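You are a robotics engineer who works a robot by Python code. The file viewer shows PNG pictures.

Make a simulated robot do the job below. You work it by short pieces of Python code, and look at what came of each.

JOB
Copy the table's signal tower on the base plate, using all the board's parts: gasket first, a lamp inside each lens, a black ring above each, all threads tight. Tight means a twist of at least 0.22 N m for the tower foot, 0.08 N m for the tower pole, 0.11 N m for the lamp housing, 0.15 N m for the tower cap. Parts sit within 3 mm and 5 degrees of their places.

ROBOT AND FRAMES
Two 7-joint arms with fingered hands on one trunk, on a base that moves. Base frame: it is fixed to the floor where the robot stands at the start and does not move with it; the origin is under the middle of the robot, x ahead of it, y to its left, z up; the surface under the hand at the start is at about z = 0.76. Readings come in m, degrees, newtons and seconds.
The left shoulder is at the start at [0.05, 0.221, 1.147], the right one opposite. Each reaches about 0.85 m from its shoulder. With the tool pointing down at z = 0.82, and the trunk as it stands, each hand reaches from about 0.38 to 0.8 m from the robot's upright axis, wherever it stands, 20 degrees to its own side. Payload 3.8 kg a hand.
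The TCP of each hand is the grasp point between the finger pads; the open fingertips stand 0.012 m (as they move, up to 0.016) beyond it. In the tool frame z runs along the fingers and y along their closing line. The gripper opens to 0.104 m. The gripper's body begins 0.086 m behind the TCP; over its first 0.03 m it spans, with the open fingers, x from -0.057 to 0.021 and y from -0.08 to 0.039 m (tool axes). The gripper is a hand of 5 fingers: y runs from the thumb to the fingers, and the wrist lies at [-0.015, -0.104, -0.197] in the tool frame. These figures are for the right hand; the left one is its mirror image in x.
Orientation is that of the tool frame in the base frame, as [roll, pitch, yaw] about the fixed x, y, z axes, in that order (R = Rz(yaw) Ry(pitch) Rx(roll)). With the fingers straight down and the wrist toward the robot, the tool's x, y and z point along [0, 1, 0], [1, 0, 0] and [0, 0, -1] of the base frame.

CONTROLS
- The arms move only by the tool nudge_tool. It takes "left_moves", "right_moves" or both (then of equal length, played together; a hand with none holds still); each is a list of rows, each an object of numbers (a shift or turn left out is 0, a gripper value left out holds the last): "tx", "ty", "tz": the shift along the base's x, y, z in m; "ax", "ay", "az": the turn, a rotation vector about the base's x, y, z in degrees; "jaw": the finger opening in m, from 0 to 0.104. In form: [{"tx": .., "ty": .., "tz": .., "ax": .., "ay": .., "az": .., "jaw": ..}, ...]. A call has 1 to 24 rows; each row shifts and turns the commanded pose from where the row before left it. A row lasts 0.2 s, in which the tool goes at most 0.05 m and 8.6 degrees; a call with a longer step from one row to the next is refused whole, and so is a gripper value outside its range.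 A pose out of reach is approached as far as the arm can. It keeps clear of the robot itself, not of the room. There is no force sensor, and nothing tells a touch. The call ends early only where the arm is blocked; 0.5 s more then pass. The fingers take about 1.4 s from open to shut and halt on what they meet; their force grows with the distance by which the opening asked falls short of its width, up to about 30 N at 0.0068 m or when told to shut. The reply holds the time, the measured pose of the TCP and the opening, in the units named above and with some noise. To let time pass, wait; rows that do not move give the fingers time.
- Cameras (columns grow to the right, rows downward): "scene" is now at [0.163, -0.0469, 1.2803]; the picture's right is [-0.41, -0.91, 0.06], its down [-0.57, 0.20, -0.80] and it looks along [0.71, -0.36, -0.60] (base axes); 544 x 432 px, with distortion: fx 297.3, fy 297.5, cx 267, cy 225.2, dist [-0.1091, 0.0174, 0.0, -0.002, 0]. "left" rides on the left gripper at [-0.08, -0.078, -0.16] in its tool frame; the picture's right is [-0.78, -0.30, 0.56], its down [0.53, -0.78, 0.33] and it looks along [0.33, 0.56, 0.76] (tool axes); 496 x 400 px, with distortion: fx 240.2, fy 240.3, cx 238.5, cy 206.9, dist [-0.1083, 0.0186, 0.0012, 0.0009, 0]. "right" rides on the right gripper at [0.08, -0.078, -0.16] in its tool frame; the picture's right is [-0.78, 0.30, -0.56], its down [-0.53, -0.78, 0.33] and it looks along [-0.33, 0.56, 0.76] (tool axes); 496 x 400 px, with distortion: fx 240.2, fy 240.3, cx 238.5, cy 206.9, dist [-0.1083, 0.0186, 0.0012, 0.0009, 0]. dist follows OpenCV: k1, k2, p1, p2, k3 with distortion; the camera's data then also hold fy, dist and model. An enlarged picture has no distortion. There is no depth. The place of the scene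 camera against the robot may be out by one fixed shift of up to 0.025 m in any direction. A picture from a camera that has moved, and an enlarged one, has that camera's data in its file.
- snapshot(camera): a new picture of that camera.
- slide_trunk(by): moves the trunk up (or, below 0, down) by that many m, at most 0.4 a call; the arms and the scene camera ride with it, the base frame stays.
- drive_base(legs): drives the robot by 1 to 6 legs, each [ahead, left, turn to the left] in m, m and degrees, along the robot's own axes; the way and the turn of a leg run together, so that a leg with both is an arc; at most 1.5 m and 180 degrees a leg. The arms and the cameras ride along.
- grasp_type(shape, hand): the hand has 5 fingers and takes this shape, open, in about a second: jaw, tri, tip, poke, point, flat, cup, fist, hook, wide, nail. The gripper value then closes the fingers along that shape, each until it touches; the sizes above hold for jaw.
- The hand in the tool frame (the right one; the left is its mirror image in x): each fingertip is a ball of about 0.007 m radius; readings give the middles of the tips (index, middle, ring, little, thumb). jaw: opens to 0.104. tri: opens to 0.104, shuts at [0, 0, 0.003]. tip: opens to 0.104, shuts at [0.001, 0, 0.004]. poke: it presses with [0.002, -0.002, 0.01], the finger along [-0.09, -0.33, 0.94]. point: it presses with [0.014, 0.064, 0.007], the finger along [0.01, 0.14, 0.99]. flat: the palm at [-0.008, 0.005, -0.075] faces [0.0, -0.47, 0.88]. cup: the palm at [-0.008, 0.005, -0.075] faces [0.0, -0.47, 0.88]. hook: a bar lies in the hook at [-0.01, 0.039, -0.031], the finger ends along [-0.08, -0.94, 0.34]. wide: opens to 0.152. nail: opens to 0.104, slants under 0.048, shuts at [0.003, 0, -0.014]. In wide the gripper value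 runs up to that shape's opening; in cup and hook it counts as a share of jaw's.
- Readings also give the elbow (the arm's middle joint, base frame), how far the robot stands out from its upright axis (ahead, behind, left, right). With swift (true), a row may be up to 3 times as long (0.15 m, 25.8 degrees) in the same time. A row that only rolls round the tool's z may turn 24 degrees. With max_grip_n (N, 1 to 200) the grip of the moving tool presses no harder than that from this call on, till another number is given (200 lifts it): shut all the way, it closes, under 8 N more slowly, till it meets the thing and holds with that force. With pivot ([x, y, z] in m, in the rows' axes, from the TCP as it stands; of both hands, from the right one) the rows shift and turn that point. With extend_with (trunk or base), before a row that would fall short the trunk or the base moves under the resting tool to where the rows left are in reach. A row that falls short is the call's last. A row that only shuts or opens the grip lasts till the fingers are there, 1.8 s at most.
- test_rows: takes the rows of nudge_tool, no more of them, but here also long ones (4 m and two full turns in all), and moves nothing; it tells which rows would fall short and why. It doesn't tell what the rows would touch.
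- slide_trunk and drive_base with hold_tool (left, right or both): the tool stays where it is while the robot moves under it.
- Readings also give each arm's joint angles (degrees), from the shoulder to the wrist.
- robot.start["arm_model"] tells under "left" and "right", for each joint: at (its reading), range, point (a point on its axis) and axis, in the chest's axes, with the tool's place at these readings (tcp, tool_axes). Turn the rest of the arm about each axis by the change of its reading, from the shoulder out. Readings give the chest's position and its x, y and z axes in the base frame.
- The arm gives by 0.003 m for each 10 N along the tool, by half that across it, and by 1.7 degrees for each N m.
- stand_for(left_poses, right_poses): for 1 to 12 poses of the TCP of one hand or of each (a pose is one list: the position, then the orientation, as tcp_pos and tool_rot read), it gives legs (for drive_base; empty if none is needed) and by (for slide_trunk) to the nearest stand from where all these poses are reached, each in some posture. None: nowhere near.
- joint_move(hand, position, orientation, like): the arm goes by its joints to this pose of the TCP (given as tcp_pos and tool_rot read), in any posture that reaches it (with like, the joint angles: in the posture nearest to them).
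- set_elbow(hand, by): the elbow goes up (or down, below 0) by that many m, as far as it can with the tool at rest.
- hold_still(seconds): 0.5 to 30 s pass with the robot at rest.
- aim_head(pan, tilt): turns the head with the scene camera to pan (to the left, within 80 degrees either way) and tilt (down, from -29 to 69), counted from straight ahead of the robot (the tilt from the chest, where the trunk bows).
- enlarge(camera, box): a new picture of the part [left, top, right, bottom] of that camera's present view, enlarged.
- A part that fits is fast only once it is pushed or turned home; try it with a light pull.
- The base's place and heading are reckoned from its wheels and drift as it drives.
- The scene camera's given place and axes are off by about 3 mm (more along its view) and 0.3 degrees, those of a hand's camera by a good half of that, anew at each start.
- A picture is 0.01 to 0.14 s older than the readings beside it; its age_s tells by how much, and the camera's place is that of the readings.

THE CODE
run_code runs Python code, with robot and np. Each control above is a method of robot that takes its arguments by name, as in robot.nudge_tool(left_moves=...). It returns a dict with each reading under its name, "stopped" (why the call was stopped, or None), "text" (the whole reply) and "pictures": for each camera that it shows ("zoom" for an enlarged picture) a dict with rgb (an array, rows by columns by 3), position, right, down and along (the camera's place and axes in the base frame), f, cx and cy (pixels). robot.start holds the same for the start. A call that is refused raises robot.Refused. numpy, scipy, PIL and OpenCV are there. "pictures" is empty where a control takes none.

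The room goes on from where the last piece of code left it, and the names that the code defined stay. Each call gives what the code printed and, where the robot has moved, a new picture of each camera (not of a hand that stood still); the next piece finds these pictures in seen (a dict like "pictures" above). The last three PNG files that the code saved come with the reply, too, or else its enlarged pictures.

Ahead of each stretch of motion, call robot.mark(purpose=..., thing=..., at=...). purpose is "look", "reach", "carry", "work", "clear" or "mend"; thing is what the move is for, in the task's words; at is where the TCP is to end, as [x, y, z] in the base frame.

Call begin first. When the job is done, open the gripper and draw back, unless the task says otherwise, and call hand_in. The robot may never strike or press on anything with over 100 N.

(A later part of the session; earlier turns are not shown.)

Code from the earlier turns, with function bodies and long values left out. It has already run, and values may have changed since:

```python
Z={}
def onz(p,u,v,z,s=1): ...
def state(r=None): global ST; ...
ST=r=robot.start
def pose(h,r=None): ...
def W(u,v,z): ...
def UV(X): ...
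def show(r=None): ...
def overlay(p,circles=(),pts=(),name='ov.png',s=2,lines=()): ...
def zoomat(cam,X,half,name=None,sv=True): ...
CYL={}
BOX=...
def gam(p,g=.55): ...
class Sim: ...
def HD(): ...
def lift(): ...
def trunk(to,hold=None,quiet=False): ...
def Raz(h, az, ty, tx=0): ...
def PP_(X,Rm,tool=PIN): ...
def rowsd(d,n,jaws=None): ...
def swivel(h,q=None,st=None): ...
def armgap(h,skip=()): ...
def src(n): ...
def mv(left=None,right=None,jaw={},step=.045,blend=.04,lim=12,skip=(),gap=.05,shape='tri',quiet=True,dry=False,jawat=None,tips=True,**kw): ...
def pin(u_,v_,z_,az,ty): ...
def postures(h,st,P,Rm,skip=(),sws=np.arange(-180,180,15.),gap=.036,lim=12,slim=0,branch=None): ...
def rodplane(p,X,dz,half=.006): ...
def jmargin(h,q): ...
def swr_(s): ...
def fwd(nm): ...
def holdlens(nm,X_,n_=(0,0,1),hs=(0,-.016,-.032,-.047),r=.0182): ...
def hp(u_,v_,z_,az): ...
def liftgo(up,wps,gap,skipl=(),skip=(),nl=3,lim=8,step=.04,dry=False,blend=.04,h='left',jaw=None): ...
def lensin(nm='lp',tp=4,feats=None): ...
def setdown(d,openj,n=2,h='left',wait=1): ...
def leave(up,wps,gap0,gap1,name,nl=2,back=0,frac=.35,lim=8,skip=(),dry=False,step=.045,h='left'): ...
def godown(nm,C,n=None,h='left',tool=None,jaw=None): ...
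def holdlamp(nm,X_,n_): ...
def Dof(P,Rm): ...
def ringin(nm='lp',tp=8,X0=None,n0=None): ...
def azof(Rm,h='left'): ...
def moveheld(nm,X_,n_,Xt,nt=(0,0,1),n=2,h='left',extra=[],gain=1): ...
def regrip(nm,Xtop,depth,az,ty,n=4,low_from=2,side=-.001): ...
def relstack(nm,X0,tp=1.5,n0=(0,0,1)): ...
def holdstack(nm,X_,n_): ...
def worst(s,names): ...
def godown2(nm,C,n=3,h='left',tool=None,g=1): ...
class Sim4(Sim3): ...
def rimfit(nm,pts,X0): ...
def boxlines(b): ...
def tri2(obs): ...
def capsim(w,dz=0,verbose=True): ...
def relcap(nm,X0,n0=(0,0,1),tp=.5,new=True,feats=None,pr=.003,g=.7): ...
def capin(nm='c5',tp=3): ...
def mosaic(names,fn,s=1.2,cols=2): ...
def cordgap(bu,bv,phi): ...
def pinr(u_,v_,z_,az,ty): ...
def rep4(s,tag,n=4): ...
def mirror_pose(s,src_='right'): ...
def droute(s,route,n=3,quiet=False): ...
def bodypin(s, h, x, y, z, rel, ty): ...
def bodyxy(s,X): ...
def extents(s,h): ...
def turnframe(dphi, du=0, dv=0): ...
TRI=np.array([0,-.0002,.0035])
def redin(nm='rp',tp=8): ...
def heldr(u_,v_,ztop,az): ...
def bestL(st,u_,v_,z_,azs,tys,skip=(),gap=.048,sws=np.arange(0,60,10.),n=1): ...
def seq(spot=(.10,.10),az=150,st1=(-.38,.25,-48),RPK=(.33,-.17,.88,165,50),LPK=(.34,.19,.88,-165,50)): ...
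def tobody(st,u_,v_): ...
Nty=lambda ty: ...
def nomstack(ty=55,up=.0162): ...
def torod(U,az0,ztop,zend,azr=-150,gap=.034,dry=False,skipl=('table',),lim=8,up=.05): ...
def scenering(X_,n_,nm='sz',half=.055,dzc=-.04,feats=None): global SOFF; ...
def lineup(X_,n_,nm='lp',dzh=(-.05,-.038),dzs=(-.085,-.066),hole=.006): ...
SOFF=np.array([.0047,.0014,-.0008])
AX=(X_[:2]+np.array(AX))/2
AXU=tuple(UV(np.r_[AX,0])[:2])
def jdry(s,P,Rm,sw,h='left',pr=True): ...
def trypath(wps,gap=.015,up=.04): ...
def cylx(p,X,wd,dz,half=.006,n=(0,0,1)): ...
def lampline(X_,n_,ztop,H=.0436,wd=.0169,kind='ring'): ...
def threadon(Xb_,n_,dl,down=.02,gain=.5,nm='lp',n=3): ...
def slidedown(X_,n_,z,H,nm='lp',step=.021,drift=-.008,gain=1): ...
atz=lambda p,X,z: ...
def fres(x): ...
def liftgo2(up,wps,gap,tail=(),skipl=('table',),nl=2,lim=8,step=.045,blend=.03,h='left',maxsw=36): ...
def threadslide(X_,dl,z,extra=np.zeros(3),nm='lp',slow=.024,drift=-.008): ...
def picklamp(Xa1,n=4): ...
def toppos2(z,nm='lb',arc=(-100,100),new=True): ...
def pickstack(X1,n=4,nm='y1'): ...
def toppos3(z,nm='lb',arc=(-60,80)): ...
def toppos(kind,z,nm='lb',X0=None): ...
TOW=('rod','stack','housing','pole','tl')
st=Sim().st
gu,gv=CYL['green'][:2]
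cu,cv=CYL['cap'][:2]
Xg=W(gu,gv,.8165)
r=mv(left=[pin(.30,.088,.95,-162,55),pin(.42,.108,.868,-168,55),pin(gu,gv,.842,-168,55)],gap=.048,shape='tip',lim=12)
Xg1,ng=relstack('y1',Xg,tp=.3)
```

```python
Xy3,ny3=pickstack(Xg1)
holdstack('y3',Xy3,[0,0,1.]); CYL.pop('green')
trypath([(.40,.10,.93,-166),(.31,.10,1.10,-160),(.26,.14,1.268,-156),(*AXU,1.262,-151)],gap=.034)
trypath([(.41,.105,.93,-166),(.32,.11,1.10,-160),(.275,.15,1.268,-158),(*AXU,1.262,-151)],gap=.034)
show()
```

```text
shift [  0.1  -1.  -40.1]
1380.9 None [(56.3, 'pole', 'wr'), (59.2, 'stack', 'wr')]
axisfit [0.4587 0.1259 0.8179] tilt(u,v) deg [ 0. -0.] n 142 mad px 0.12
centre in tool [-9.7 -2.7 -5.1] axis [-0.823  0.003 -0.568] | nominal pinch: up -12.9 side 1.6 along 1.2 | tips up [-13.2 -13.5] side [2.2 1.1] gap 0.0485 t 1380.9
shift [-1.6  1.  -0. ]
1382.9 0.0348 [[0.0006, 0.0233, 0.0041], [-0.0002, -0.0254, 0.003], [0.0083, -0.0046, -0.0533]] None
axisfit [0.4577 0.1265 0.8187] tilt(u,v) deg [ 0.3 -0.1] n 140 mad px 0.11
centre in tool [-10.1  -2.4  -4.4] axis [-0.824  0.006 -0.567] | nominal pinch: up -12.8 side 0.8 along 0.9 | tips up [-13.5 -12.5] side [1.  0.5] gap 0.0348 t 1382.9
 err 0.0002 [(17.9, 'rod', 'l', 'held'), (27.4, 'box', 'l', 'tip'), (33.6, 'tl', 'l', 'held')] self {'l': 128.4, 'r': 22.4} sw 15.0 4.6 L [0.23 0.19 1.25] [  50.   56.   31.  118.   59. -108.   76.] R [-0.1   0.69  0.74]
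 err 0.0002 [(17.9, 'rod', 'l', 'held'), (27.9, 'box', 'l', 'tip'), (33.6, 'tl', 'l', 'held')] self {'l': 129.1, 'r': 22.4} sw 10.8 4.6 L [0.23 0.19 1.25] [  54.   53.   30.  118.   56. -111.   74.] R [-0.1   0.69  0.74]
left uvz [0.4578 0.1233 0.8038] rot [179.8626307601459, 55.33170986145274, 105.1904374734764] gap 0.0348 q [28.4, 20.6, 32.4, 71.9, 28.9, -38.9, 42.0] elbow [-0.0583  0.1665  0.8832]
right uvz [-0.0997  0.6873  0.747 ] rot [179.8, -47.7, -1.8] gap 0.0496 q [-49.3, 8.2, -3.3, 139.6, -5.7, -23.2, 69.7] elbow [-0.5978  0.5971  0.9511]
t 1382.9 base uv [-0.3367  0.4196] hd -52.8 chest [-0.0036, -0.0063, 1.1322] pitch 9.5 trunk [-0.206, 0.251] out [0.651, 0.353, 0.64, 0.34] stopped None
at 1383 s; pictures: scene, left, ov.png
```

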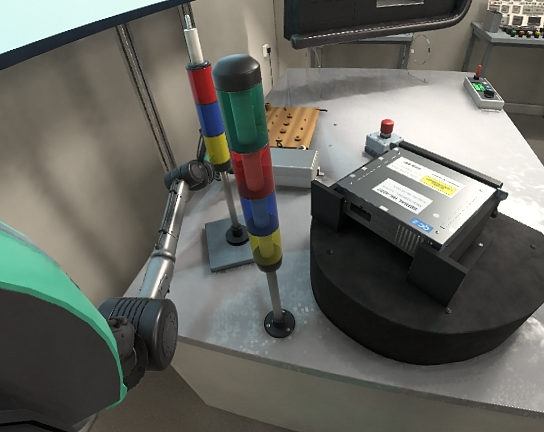

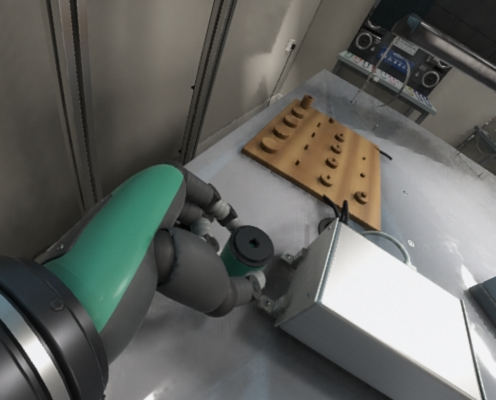

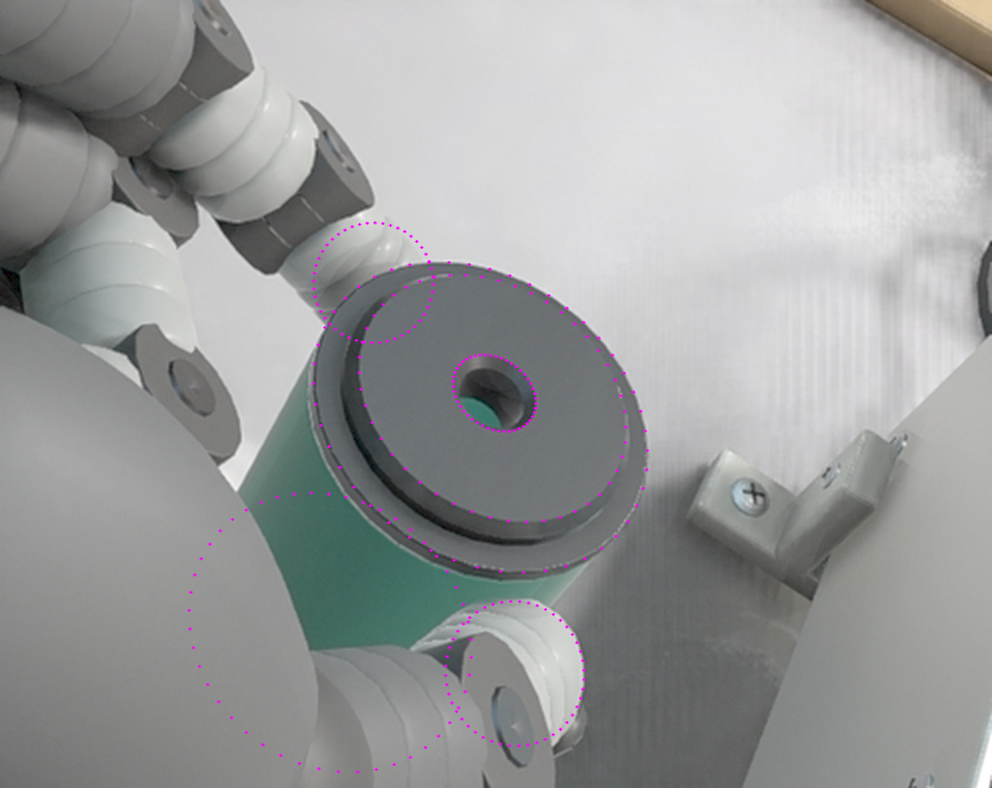

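```python
robot.mark(purpose='carry',thing='green lens with its black ring',at=[float(x) for x in W(*AXU,1.168)])
state(robot.aim_head(pan=45,tilt=14))
r=liftgo2(.04,[hp(.40,.10,.93,-166),hp(.31,.10,1.10,-160),hp(.26,.14,1.268,-156),hp(*AXU,1.262,-151)],.034,tail=[dict()]+rowsd(np.array([0,0,-.025]),2))
X_,n_=ringin('lp'); print(UV(X_),jmargin('left',np.array(ST['left_joint angles'])).round(0)); zoomat('scene',X_+SOFF-[0,0,.045],.06,'sz'); zoomat('left',np.r_[AX,1.13],.05,'lb')
```

```text
rows 19 lift [(18.5, 'box', 'tip'), (19.7, 'cap', 'little')] go [(17.9, 'rod', 'held'), (30.3, 'box', 'tip'), (33.6, 'tl', 'held')] err 0.0002 sw 15.0 
   [0.233  0.187  1.2232] gap 0.0345 (19.7, 0.254) [(104.7, 'screen', 'fore'), (158.4, 'model', 'shoulder')] 1388.4
axisfit [0.2339 0.19   1.2373] tilt(u,v) deg [0.7 0.4] n 142 mad px 0.10
centre in tool [-10.2  -1.8  -4.1] axis [-0.831  0.007 -0.556] | nominal pinch: up -12.7 side 0.7 along 0.3 | tips up [-13.3 -12.8] side [0.8 0.5] gap 0.0345 t 1388.4
[0.2339 0.19   1.2373] [105.  79. 110.  23. 102.  12.  95.]
at 1388 s; pictures: scene, left, ov.png, sz.png, lb.png
```

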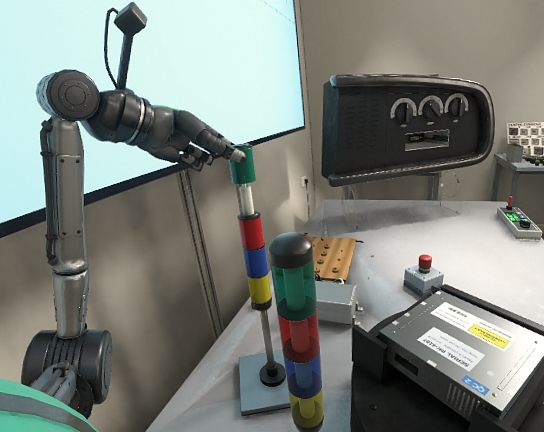

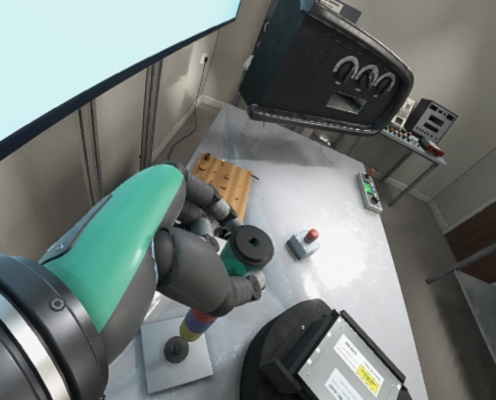

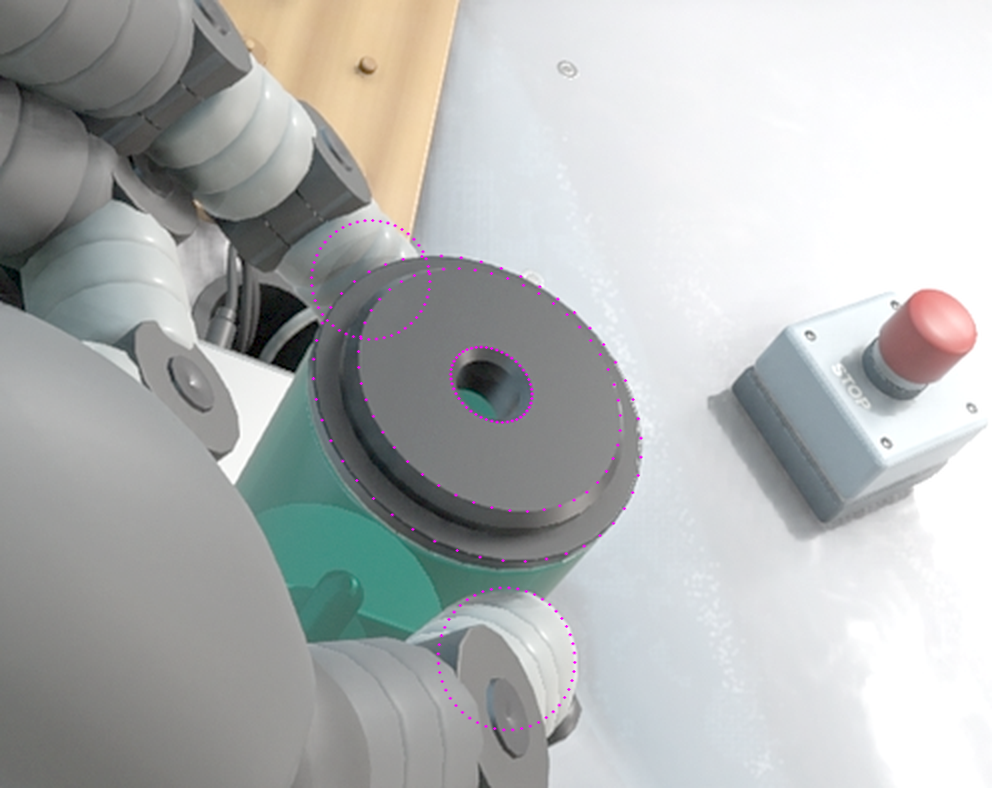

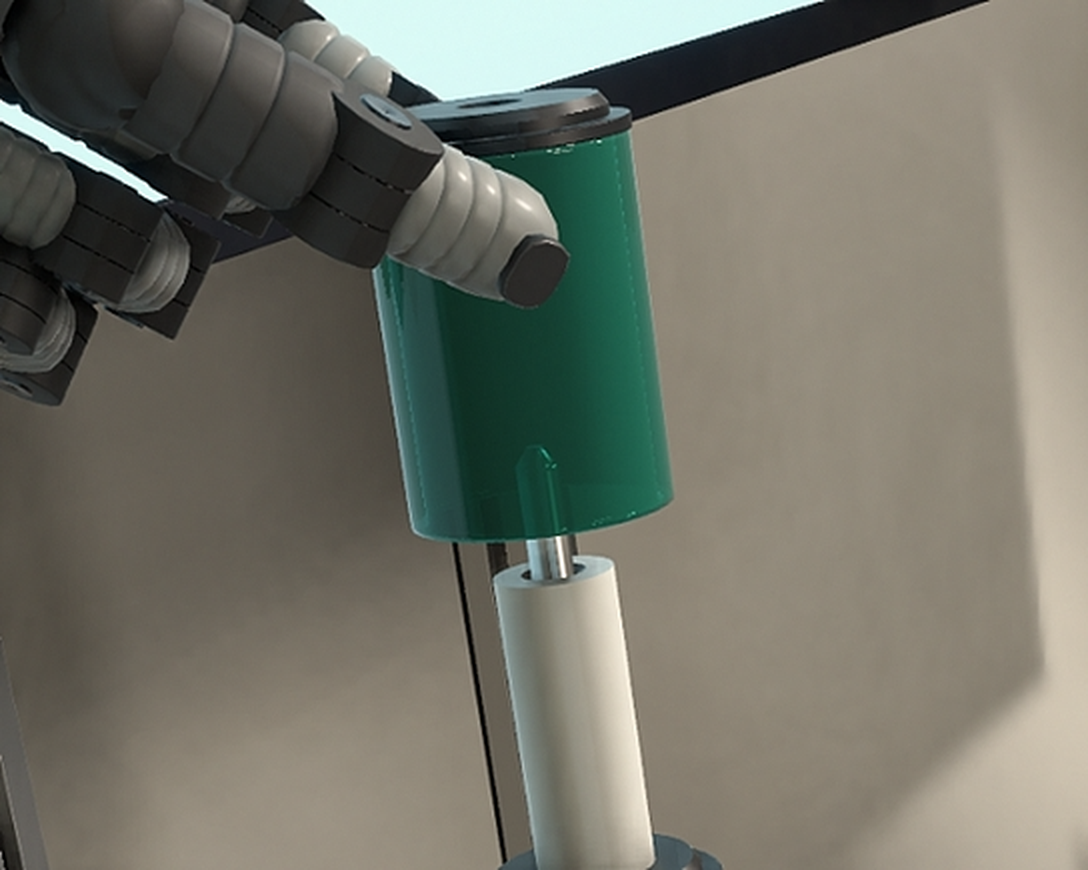

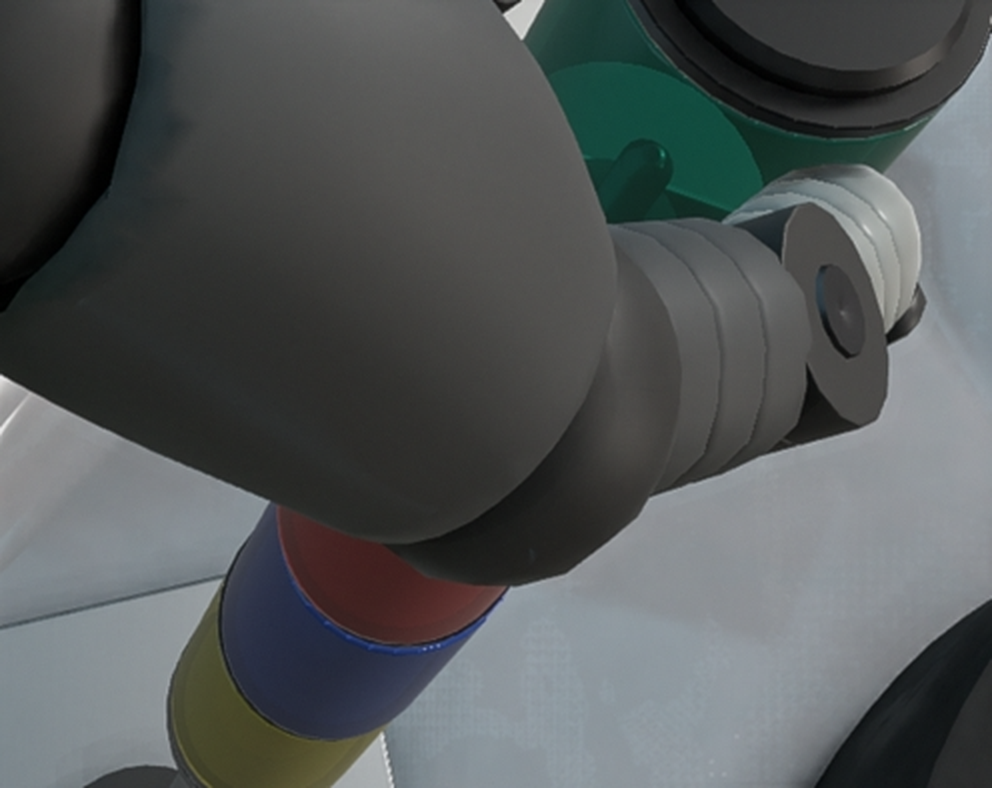

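```python
Xt=onz(Z['lp'],346,577,1.191,2); print('tip',UV(Xt),'d',((Xt-X_)*1e3).round(1))
m2,d2=rodplane(gam('lp',1),X_,(-.058,-.05),half=.004); print('hand lateral %.1f'%((d2-m2@(X_-n_*.006))*1e3))
Q=X_+SOFF
Xs,ns=scenering(X_,n_,dzc=-.035,half=.05); SOFF2=Xs-X_; print(SOFF2*1e3)
m1,d1=cylx('sz',Xs,.006,(-.060,-.0565)); m3,d3=cylx('sz',Xs,.0364,(-.045,-.032)); m4,d4=cylx('sz',Xs,.0169,(-.078,-.068))
print('scene: rod %.1f lens %.1f lamp %.1f'%tuple((d-m@Xs)*1e3 for m,d in ((m1,d1),(m3,d3),(m4,d4))),m1,m2)
overlay(gam('sz',.7),circles=[(Xs,.01454,ns),(Xs,.00452,ns),(Xs-ns*.003,.01836,ns),(Xs-ns*.055,.0182,ns)],name='ovs.png')
```

```text
tip [0.2346 0.1893 1.191 ] d [  1.    0.2 -46.3]
   rod off 0.5 width 6.2 score 6
hand lateral -0.5
axisfit [0.242  0.1781 1.2373] tilt(u,v) deg [0.1 0.6] n 90 mad px 0.67
[13.0355  6.0152 -0.0481]
   cyl off -2.9 width 5.8 score 6
   cyl off -3.3 width 36.7 score 27
   cyl off -3.3 width 17.2 score 63
scene: rod 2.9 lens 3.3 lamp 3.3 [-0.0385 -0.9993  0.    ] [-0.7716 -0.6361  0.    ]
at 1388 s; pictures: ovs.png
```

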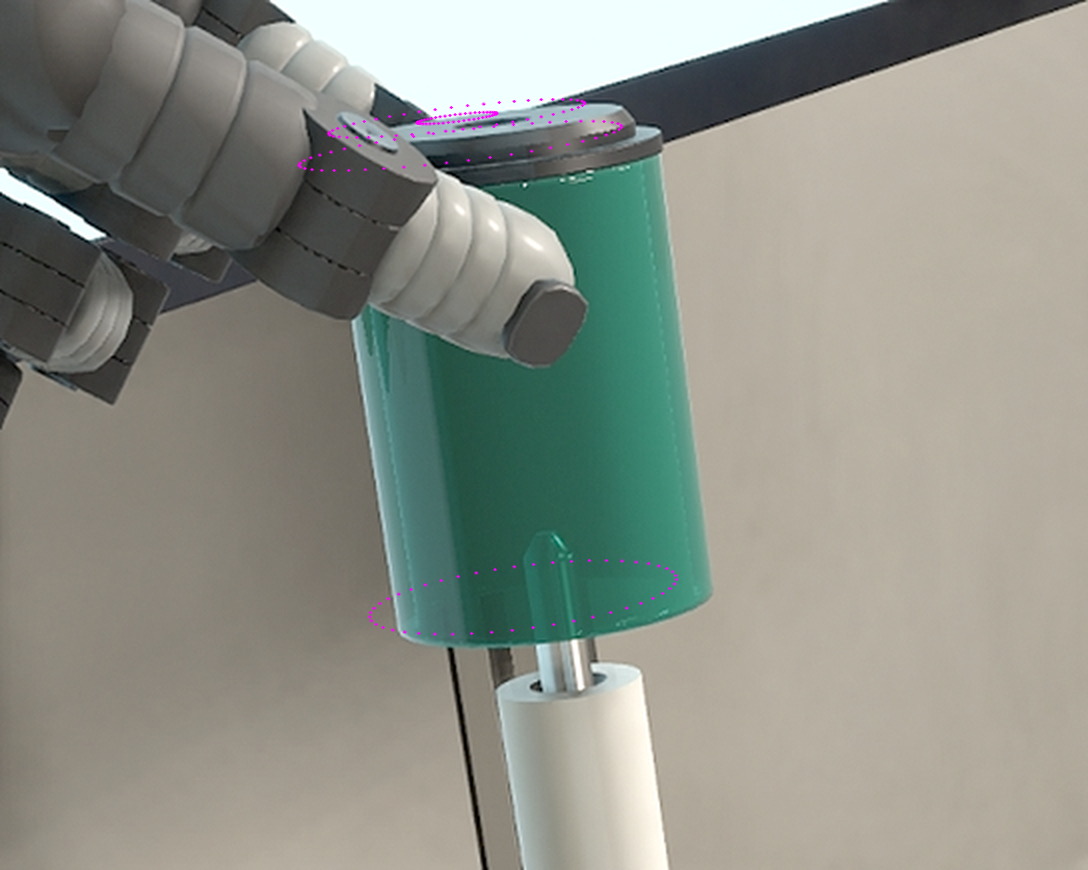

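```python
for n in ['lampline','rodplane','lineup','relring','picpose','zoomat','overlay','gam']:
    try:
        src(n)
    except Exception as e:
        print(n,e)
print(X_,n_,AX,AXU,SOFF if 'SOFF' in globals() else None)
print(pose('left'))
```

```text
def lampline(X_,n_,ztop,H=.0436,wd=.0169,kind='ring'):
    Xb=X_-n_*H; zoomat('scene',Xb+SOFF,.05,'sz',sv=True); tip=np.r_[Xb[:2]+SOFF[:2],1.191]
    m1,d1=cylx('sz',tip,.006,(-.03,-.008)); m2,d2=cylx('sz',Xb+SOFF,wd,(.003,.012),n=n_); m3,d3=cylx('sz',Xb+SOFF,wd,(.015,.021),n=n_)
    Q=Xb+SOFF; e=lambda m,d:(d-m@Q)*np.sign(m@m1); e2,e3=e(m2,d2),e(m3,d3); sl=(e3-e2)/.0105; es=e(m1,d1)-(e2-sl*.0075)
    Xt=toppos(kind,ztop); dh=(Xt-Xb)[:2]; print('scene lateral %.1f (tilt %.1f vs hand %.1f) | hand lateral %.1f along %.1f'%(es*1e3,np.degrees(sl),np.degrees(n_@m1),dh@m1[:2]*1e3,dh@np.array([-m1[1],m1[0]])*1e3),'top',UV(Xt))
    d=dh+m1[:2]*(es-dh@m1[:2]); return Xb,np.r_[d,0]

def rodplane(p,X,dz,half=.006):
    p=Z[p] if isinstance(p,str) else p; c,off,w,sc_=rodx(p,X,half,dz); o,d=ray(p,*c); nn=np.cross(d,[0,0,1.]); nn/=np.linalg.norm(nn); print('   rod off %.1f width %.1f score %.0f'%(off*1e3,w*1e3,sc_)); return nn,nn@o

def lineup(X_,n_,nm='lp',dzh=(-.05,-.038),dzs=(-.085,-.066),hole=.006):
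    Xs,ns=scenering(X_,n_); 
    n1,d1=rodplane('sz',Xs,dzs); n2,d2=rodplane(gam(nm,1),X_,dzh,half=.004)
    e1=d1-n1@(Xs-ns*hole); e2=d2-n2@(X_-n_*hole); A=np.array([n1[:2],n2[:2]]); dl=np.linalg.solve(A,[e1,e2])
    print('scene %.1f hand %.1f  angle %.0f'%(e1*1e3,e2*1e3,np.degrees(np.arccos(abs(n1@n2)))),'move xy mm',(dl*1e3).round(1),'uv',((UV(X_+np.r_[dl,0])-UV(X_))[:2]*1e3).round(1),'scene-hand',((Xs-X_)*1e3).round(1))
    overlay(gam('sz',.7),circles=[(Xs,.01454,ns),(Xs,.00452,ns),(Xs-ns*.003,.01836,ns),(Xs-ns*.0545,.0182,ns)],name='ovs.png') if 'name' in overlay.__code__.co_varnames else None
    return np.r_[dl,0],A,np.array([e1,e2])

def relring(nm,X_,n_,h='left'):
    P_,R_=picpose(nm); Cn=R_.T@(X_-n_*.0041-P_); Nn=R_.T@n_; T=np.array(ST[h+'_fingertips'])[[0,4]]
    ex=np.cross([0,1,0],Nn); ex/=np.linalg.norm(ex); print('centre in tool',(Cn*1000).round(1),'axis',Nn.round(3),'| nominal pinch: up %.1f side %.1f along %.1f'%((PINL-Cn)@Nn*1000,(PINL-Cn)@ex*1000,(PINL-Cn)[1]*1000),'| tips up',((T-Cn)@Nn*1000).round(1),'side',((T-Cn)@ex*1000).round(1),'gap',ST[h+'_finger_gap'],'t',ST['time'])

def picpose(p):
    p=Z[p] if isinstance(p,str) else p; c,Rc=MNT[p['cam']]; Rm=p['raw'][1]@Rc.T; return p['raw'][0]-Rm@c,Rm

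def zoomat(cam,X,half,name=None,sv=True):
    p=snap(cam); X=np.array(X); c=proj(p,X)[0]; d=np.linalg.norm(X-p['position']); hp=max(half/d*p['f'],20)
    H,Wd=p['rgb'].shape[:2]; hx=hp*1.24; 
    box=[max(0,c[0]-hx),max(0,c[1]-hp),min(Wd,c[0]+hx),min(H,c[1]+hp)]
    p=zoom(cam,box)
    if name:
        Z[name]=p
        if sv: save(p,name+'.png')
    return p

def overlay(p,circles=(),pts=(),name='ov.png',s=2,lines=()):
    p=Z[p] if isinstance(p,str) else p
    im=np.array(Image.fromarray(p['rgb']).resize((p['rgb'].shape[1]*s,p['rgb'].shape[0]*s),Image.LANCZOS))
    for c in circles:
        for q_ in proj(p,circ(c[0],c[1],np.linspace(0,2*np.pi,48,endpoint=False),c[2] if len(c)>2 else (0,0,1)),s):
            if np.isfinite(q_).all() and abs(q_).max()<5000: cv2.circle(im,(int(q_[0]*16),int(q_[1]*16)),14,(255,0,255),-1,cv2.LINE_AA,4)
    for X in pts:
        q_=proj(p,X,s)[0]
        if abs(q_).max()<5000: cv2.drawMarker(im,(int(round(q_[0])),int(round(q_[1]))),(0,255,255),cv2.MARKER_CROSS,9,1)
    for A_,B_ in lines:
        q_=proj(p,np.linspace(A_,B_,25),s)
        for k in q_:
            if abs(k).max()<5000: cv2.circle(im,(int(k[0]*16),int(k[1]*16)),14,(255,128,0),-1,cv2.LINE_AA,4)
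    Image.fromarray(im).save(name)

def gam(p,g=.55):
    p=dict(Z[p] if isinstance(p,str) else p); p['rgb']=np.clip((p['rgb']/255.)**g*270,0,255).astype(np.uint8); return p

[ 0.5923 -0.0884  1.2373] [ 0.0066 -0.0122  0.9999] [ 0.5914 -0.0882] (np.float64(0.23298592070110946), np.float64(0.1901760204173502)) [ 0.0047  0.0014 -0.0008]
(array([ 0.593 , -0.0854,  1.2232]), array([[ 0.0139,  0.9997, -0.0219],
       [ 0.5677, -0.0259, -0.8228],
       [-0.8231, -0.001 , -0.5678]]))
at 1388 s; pictures: none, as the robot has not moved
```

```python
robot.mark(purpose='carry',thing='green lens with its black ring',at=[0.5938,-0.0852,1.169])
r=robot.nudge_tool(left_moves=rowsd(np.array([0.0007,0.0002,-0.031]),3)); state(r); print(r['time'],r['left_finger_gap'],r['stopped'],r['left_tcp_pos'],swivel('left'),jmargin('left',np.array(r['left_joint angles'])).min())
X_,n_=ringin('lp',tp=4); print(X_,UV(X_),n_)
zoomat('scene',np.r_[AX,1.165]+SOFF,.06,'sz',sv=True)
```

```text
1389.5 0.0305 None [0.5944, -0.0857, 1.1909] (17.5, 0.259) 12.400000000000006
axisfit [0.234  0.1897 1.2052] tilt(u,v) deg [-0.4  1.6] n 142 mad px 0.11
centre in tool [-9.9 -2.6 -3.4] axis [-0.835 -0.022 -0.55 ] | nominal pinch: up -12.1 side 0.3 along 1.1 | tips up [-13.1 -11.7] side [ 0.3 -0.5] gap 0.0305 t 1389.5
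[ 0.5925 -0.0882  1.2052] [0.234  0.1897 1.2052] [-0.0205 -0.0202  0.9996]
at 1389 s; pictures: scene, left, ov.png, sz.png
```

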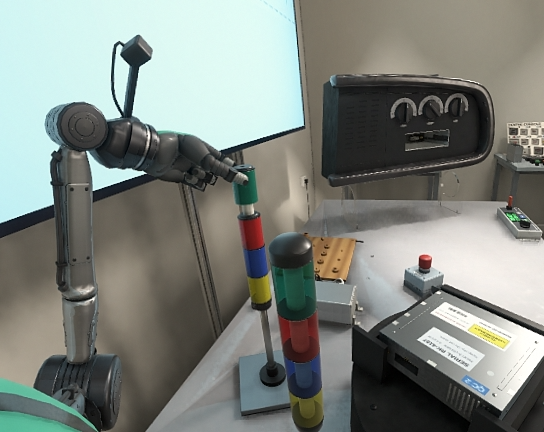

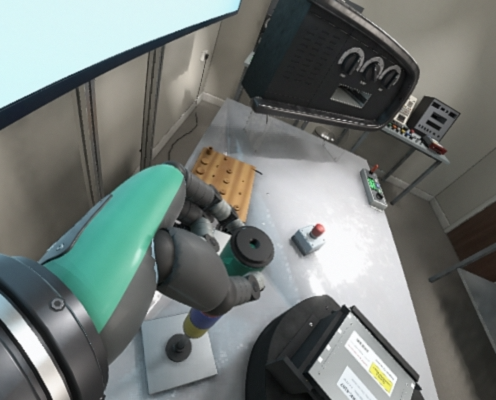

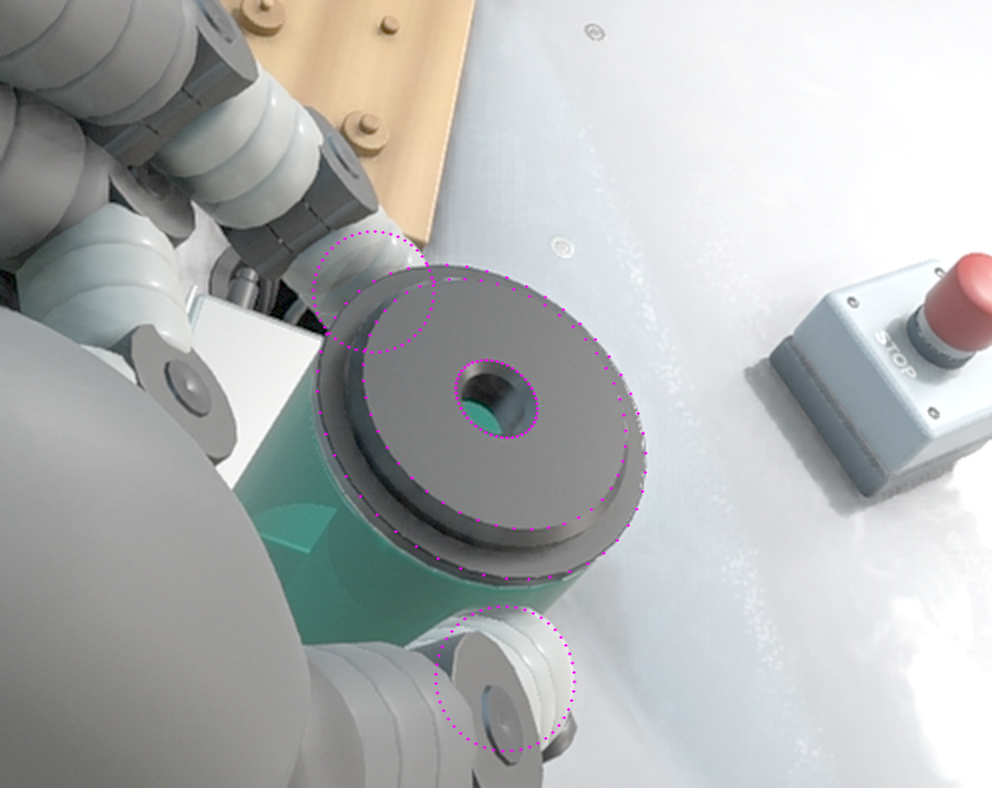

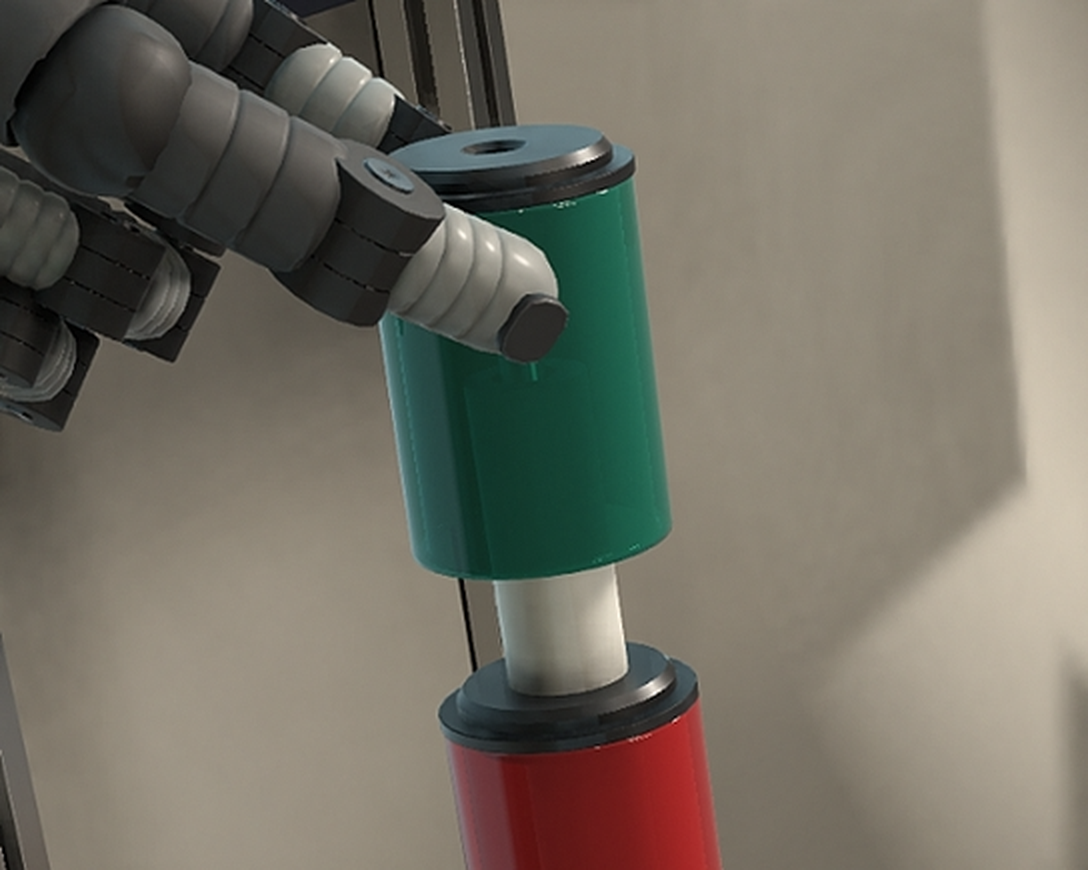

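```python
SO=np.array([.004,.0025,-.001])
A_=np.r_[AX,0]+SO
res={}
for nm,wd,zs in [('green top',.0364,(1.194,1.198)),('green low',.0364,(1.153,1.166)),('lamp',.0169,(1.135,1.143)),('red top',.0364,(1.112,1.124))]:
    m,d=cylx('sz',A_,wd,zs); res[nm]=(m,d); print(nm,m.round(3),'%.2f'%((d-m@A_)*1e3))
zoomat('scene',np.r_[AX,1.11]+SO,.1,'sz2',sv=True)
for nm,wd,zs in [('green low',.0364,(1.153,1.166)),('lamp',.0169,(1.135,1.143)),('red top',.0364,(1.112,1.124)),('red low',.0364,(1.085,1.097)),('blue',.0364,(1.035,1.07))]:
    m,d=cylx('sz2',A_,wd,zs); print(nm,m.round(3),'%.2f'%((d-m@A_)*1e3))
# hand camera: tower below
zoomat('left',np.r_[AX,1.1],.08,'hz',sv=True)
```

```text
cyl off 0.3 width 36.1 score 5
green top [-0.039 -0.999  0.   ] -0.29
   cyl off 0.8 width 36.1 score 26
green low [-0.038 -0.999  0.   ] -0.85
   cyl off 0.4 width 17.0 score 64
lamp [-0.039 -0.999  0.   ] -0.41
   cyl off 0.3 width 36.1 score 14
red top [-0.039 -0.999  0.   ] -0.32
   cyl off 1.0 width 35.8 score 35
green low [-0.038 -0.999  0.   ] -0.97
   cyl off 0.5 width 17.1 score 66
lamp [-0.039 -0.999  0.   ] -0.48
   cyl off 0.5 width 35.8 score 21
red top [-0.039 -0.999  0.   ] -0.54
   cyl off 1.1 width 36.2 score 20
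red low [-0.037 -0.999  0.   ] -1.11
   cyl off 0.6 width 36.1 score 25
blue [-0.038 -0.999  0.   ] -0.58
at 1389 s; pictures: sz2.png, hz.png
```

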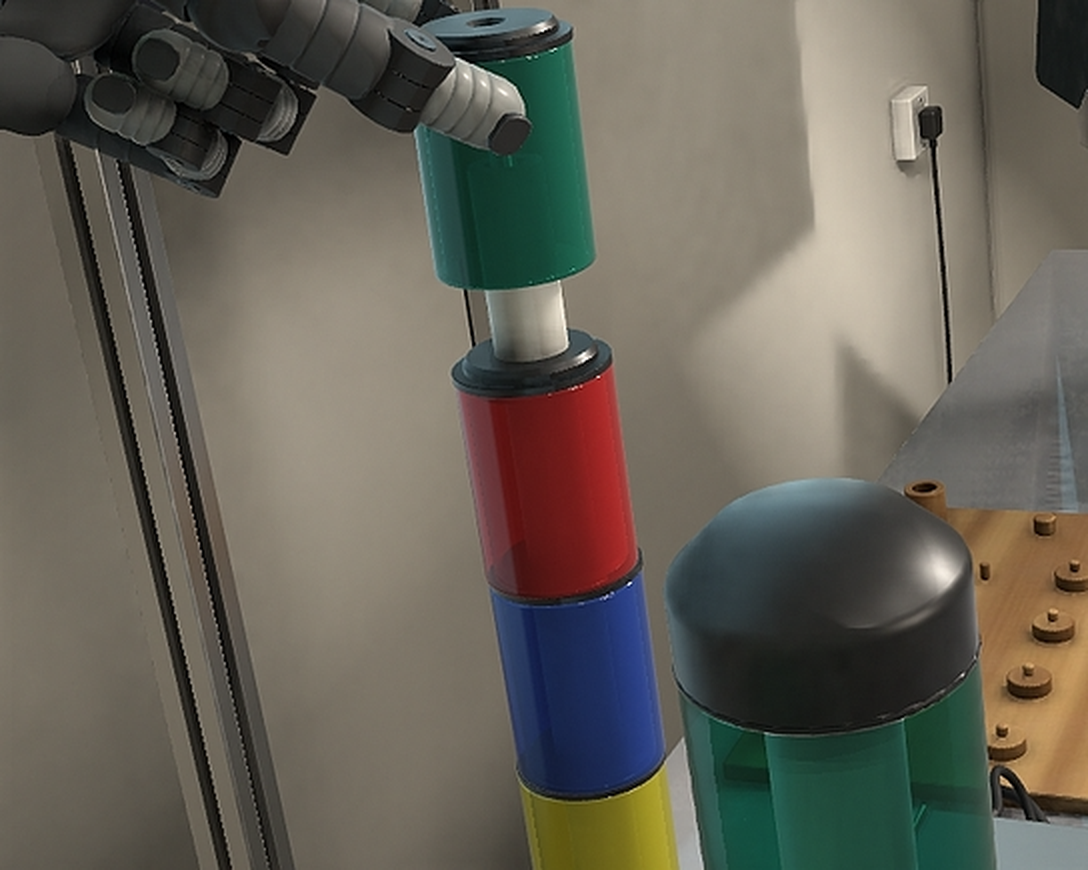

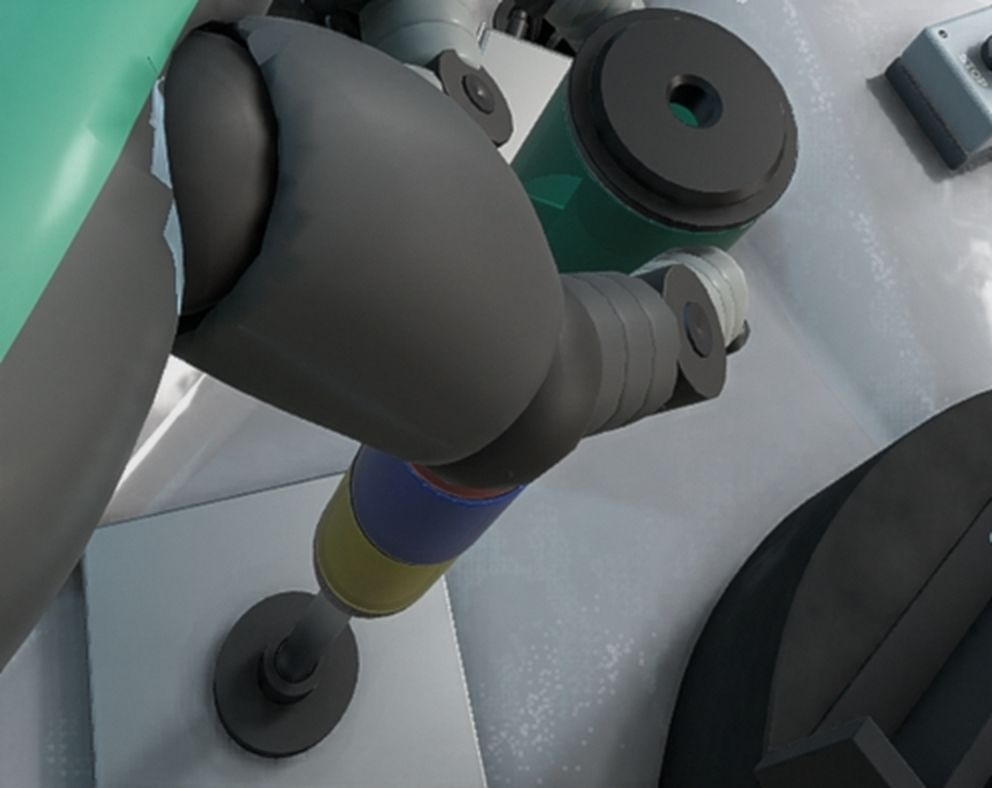

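```python
r=robot.nudge_tool(left_moves=rowsd(np.array([0.0002,0.0,-0.0165]),4)); state(r); print(r['time'],r['left_finger_gap'],r['stopped'],r['left_tcp_pos'],swivel('left'),jmargin('left',np.array(r['left_joint angles'])).min())
X_,n_=ringin('lp',tp=4); print(X_,UV(X_),n_)
zoomat('scene',np.r_[AX,1.16]+SO,.05,'sz',sv=True)
for nm,wd,zs in [('green low',.0364,(1.138,1.15)),('red top',.0364,(1.112,1.122))]:
    m,d=cylx('sz',A_,wd,zs); print(nm,'%.2f'%((d-m@A_)*1e3))
```

```text
1390.7 0.0311 None [0.5946, -0.0856, 1.176] (16.9, 0.261) 13.099999999999994
axisfit [0.2349 0.1884 1.1918] tilt(u,v) deg [4.9 2.4] n 144 mad px 0.17
centre in tool [-10.7  -3.5  -5.2] axis [-0.865  0.054 -0.5  ] | nominal pinch: up -13.5 side 2.2 along 2.0 | tips up [-12.8 -15.6] side [2.2 1.8] gap 0.0311 t 1390.7
[ 0.5939 -0.0876  1.1918] [0.2349 0.1884 1.1918] [ 0.052  -0.0808  0.9954]
   cyl off 0.6 width 36.1 score 20
green low -0.55
   cyl off 0.9 width 36.4 score 14
red top -0.90
at 1391 s; pictures: scene, left, ov.png, sz.png
```

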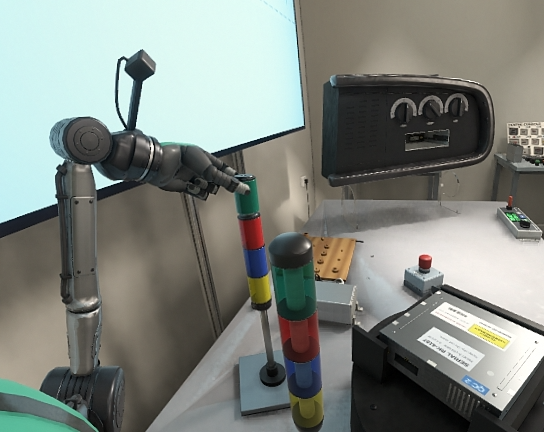

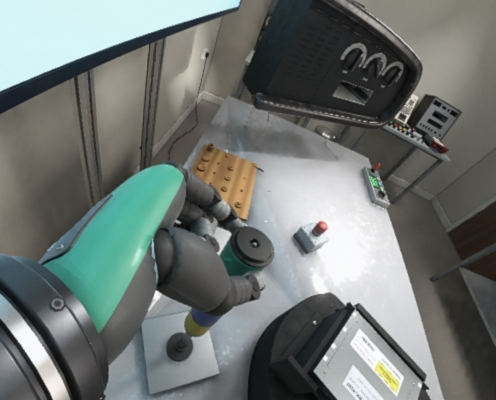

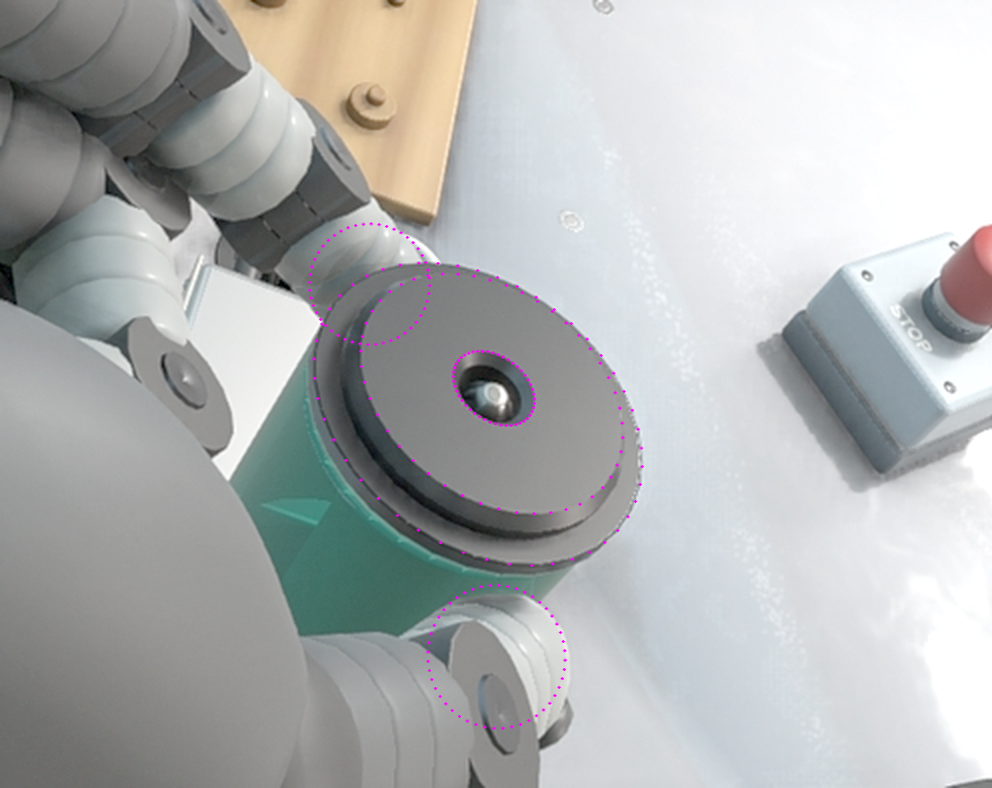

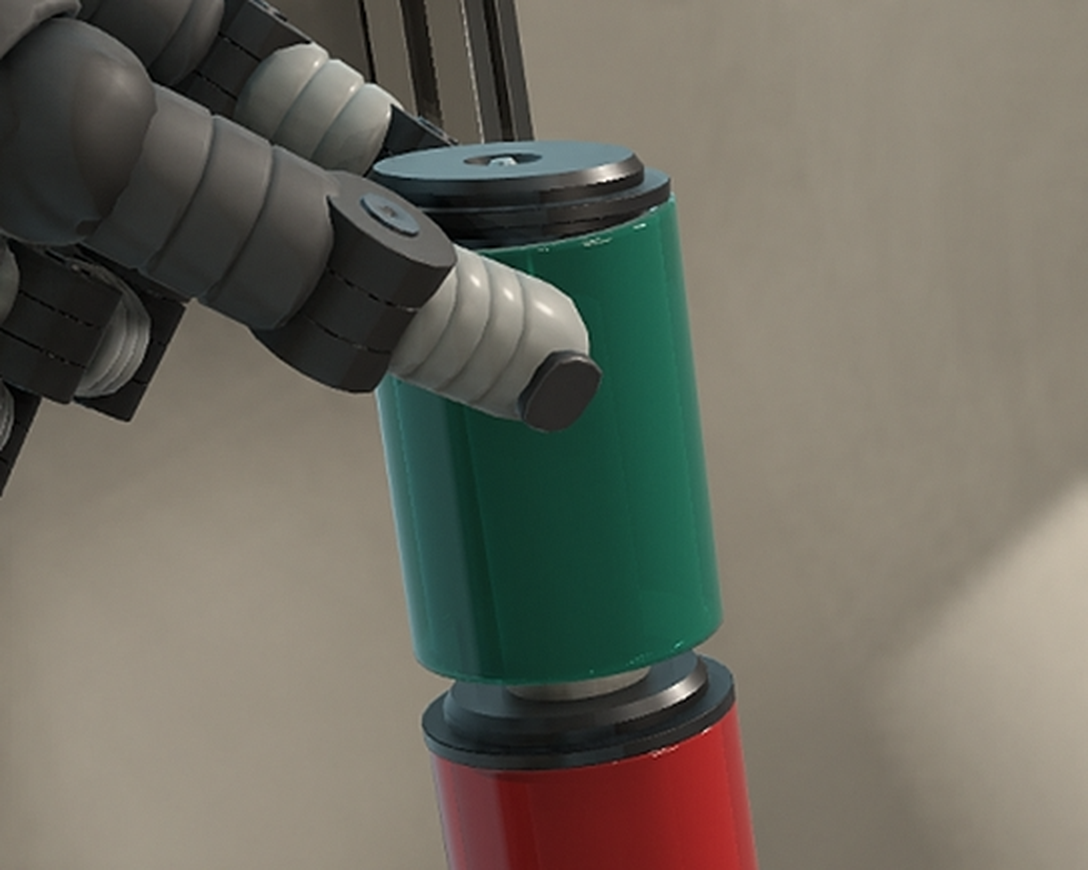

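```python
rows=[dict(tx=-.0004,ty=.0008)]+rowsd(np.array([0,0,-.003]),2)
r=robot.nudge_tool(left_moves=rows); state(r); print(r['time'],r['left_finger_gap'],r['stopped'],r['left_tcp_pos'])
X_,n_=ringin('lp',tp=4); print(X_,UV(X_),n_)
zoomat('scene',np.r_[AX,1.16]+SO,.05,'sz',sv=True)
for nm,wd,zs in [('green low',.0364,(1.138,1.15)),('red top',.0364,(1.112,1.122))]:
    m,d=cylx('sz',A_,wd,zs); print(nm,'%.2f'%((d-m@A_)*1e3))
```

```text
1391.8 0.0317 None [0.5946, -0.085, 1.1719]
axisfit [0.234  0.1897 1.1869] tilt(u,v) deg [0.9 0.5] n 138 mad px 0.17
centre in tool [-10.   -2.9  -4.1] axis [-0.832  0.008 -0.555] | nominal pinch: up -12.6 side 0.8 along 1.4 | tips up [-12.9 -12.2] side [0.8 0.1] gap 0.0317 t 1391.8
[ 0.5924 -0.0883  1.1869] [0.234  0.1897 1.1869] [ 0.0094 -0.0159  0.9998]
   cyl off 0.8 width 36.1 score 21
green low -0.78
   cyl off 0.9 width 36.4 score 14
red top -0.93
at 1392 s; pictures: scene, left, ov.png, sz.png
```

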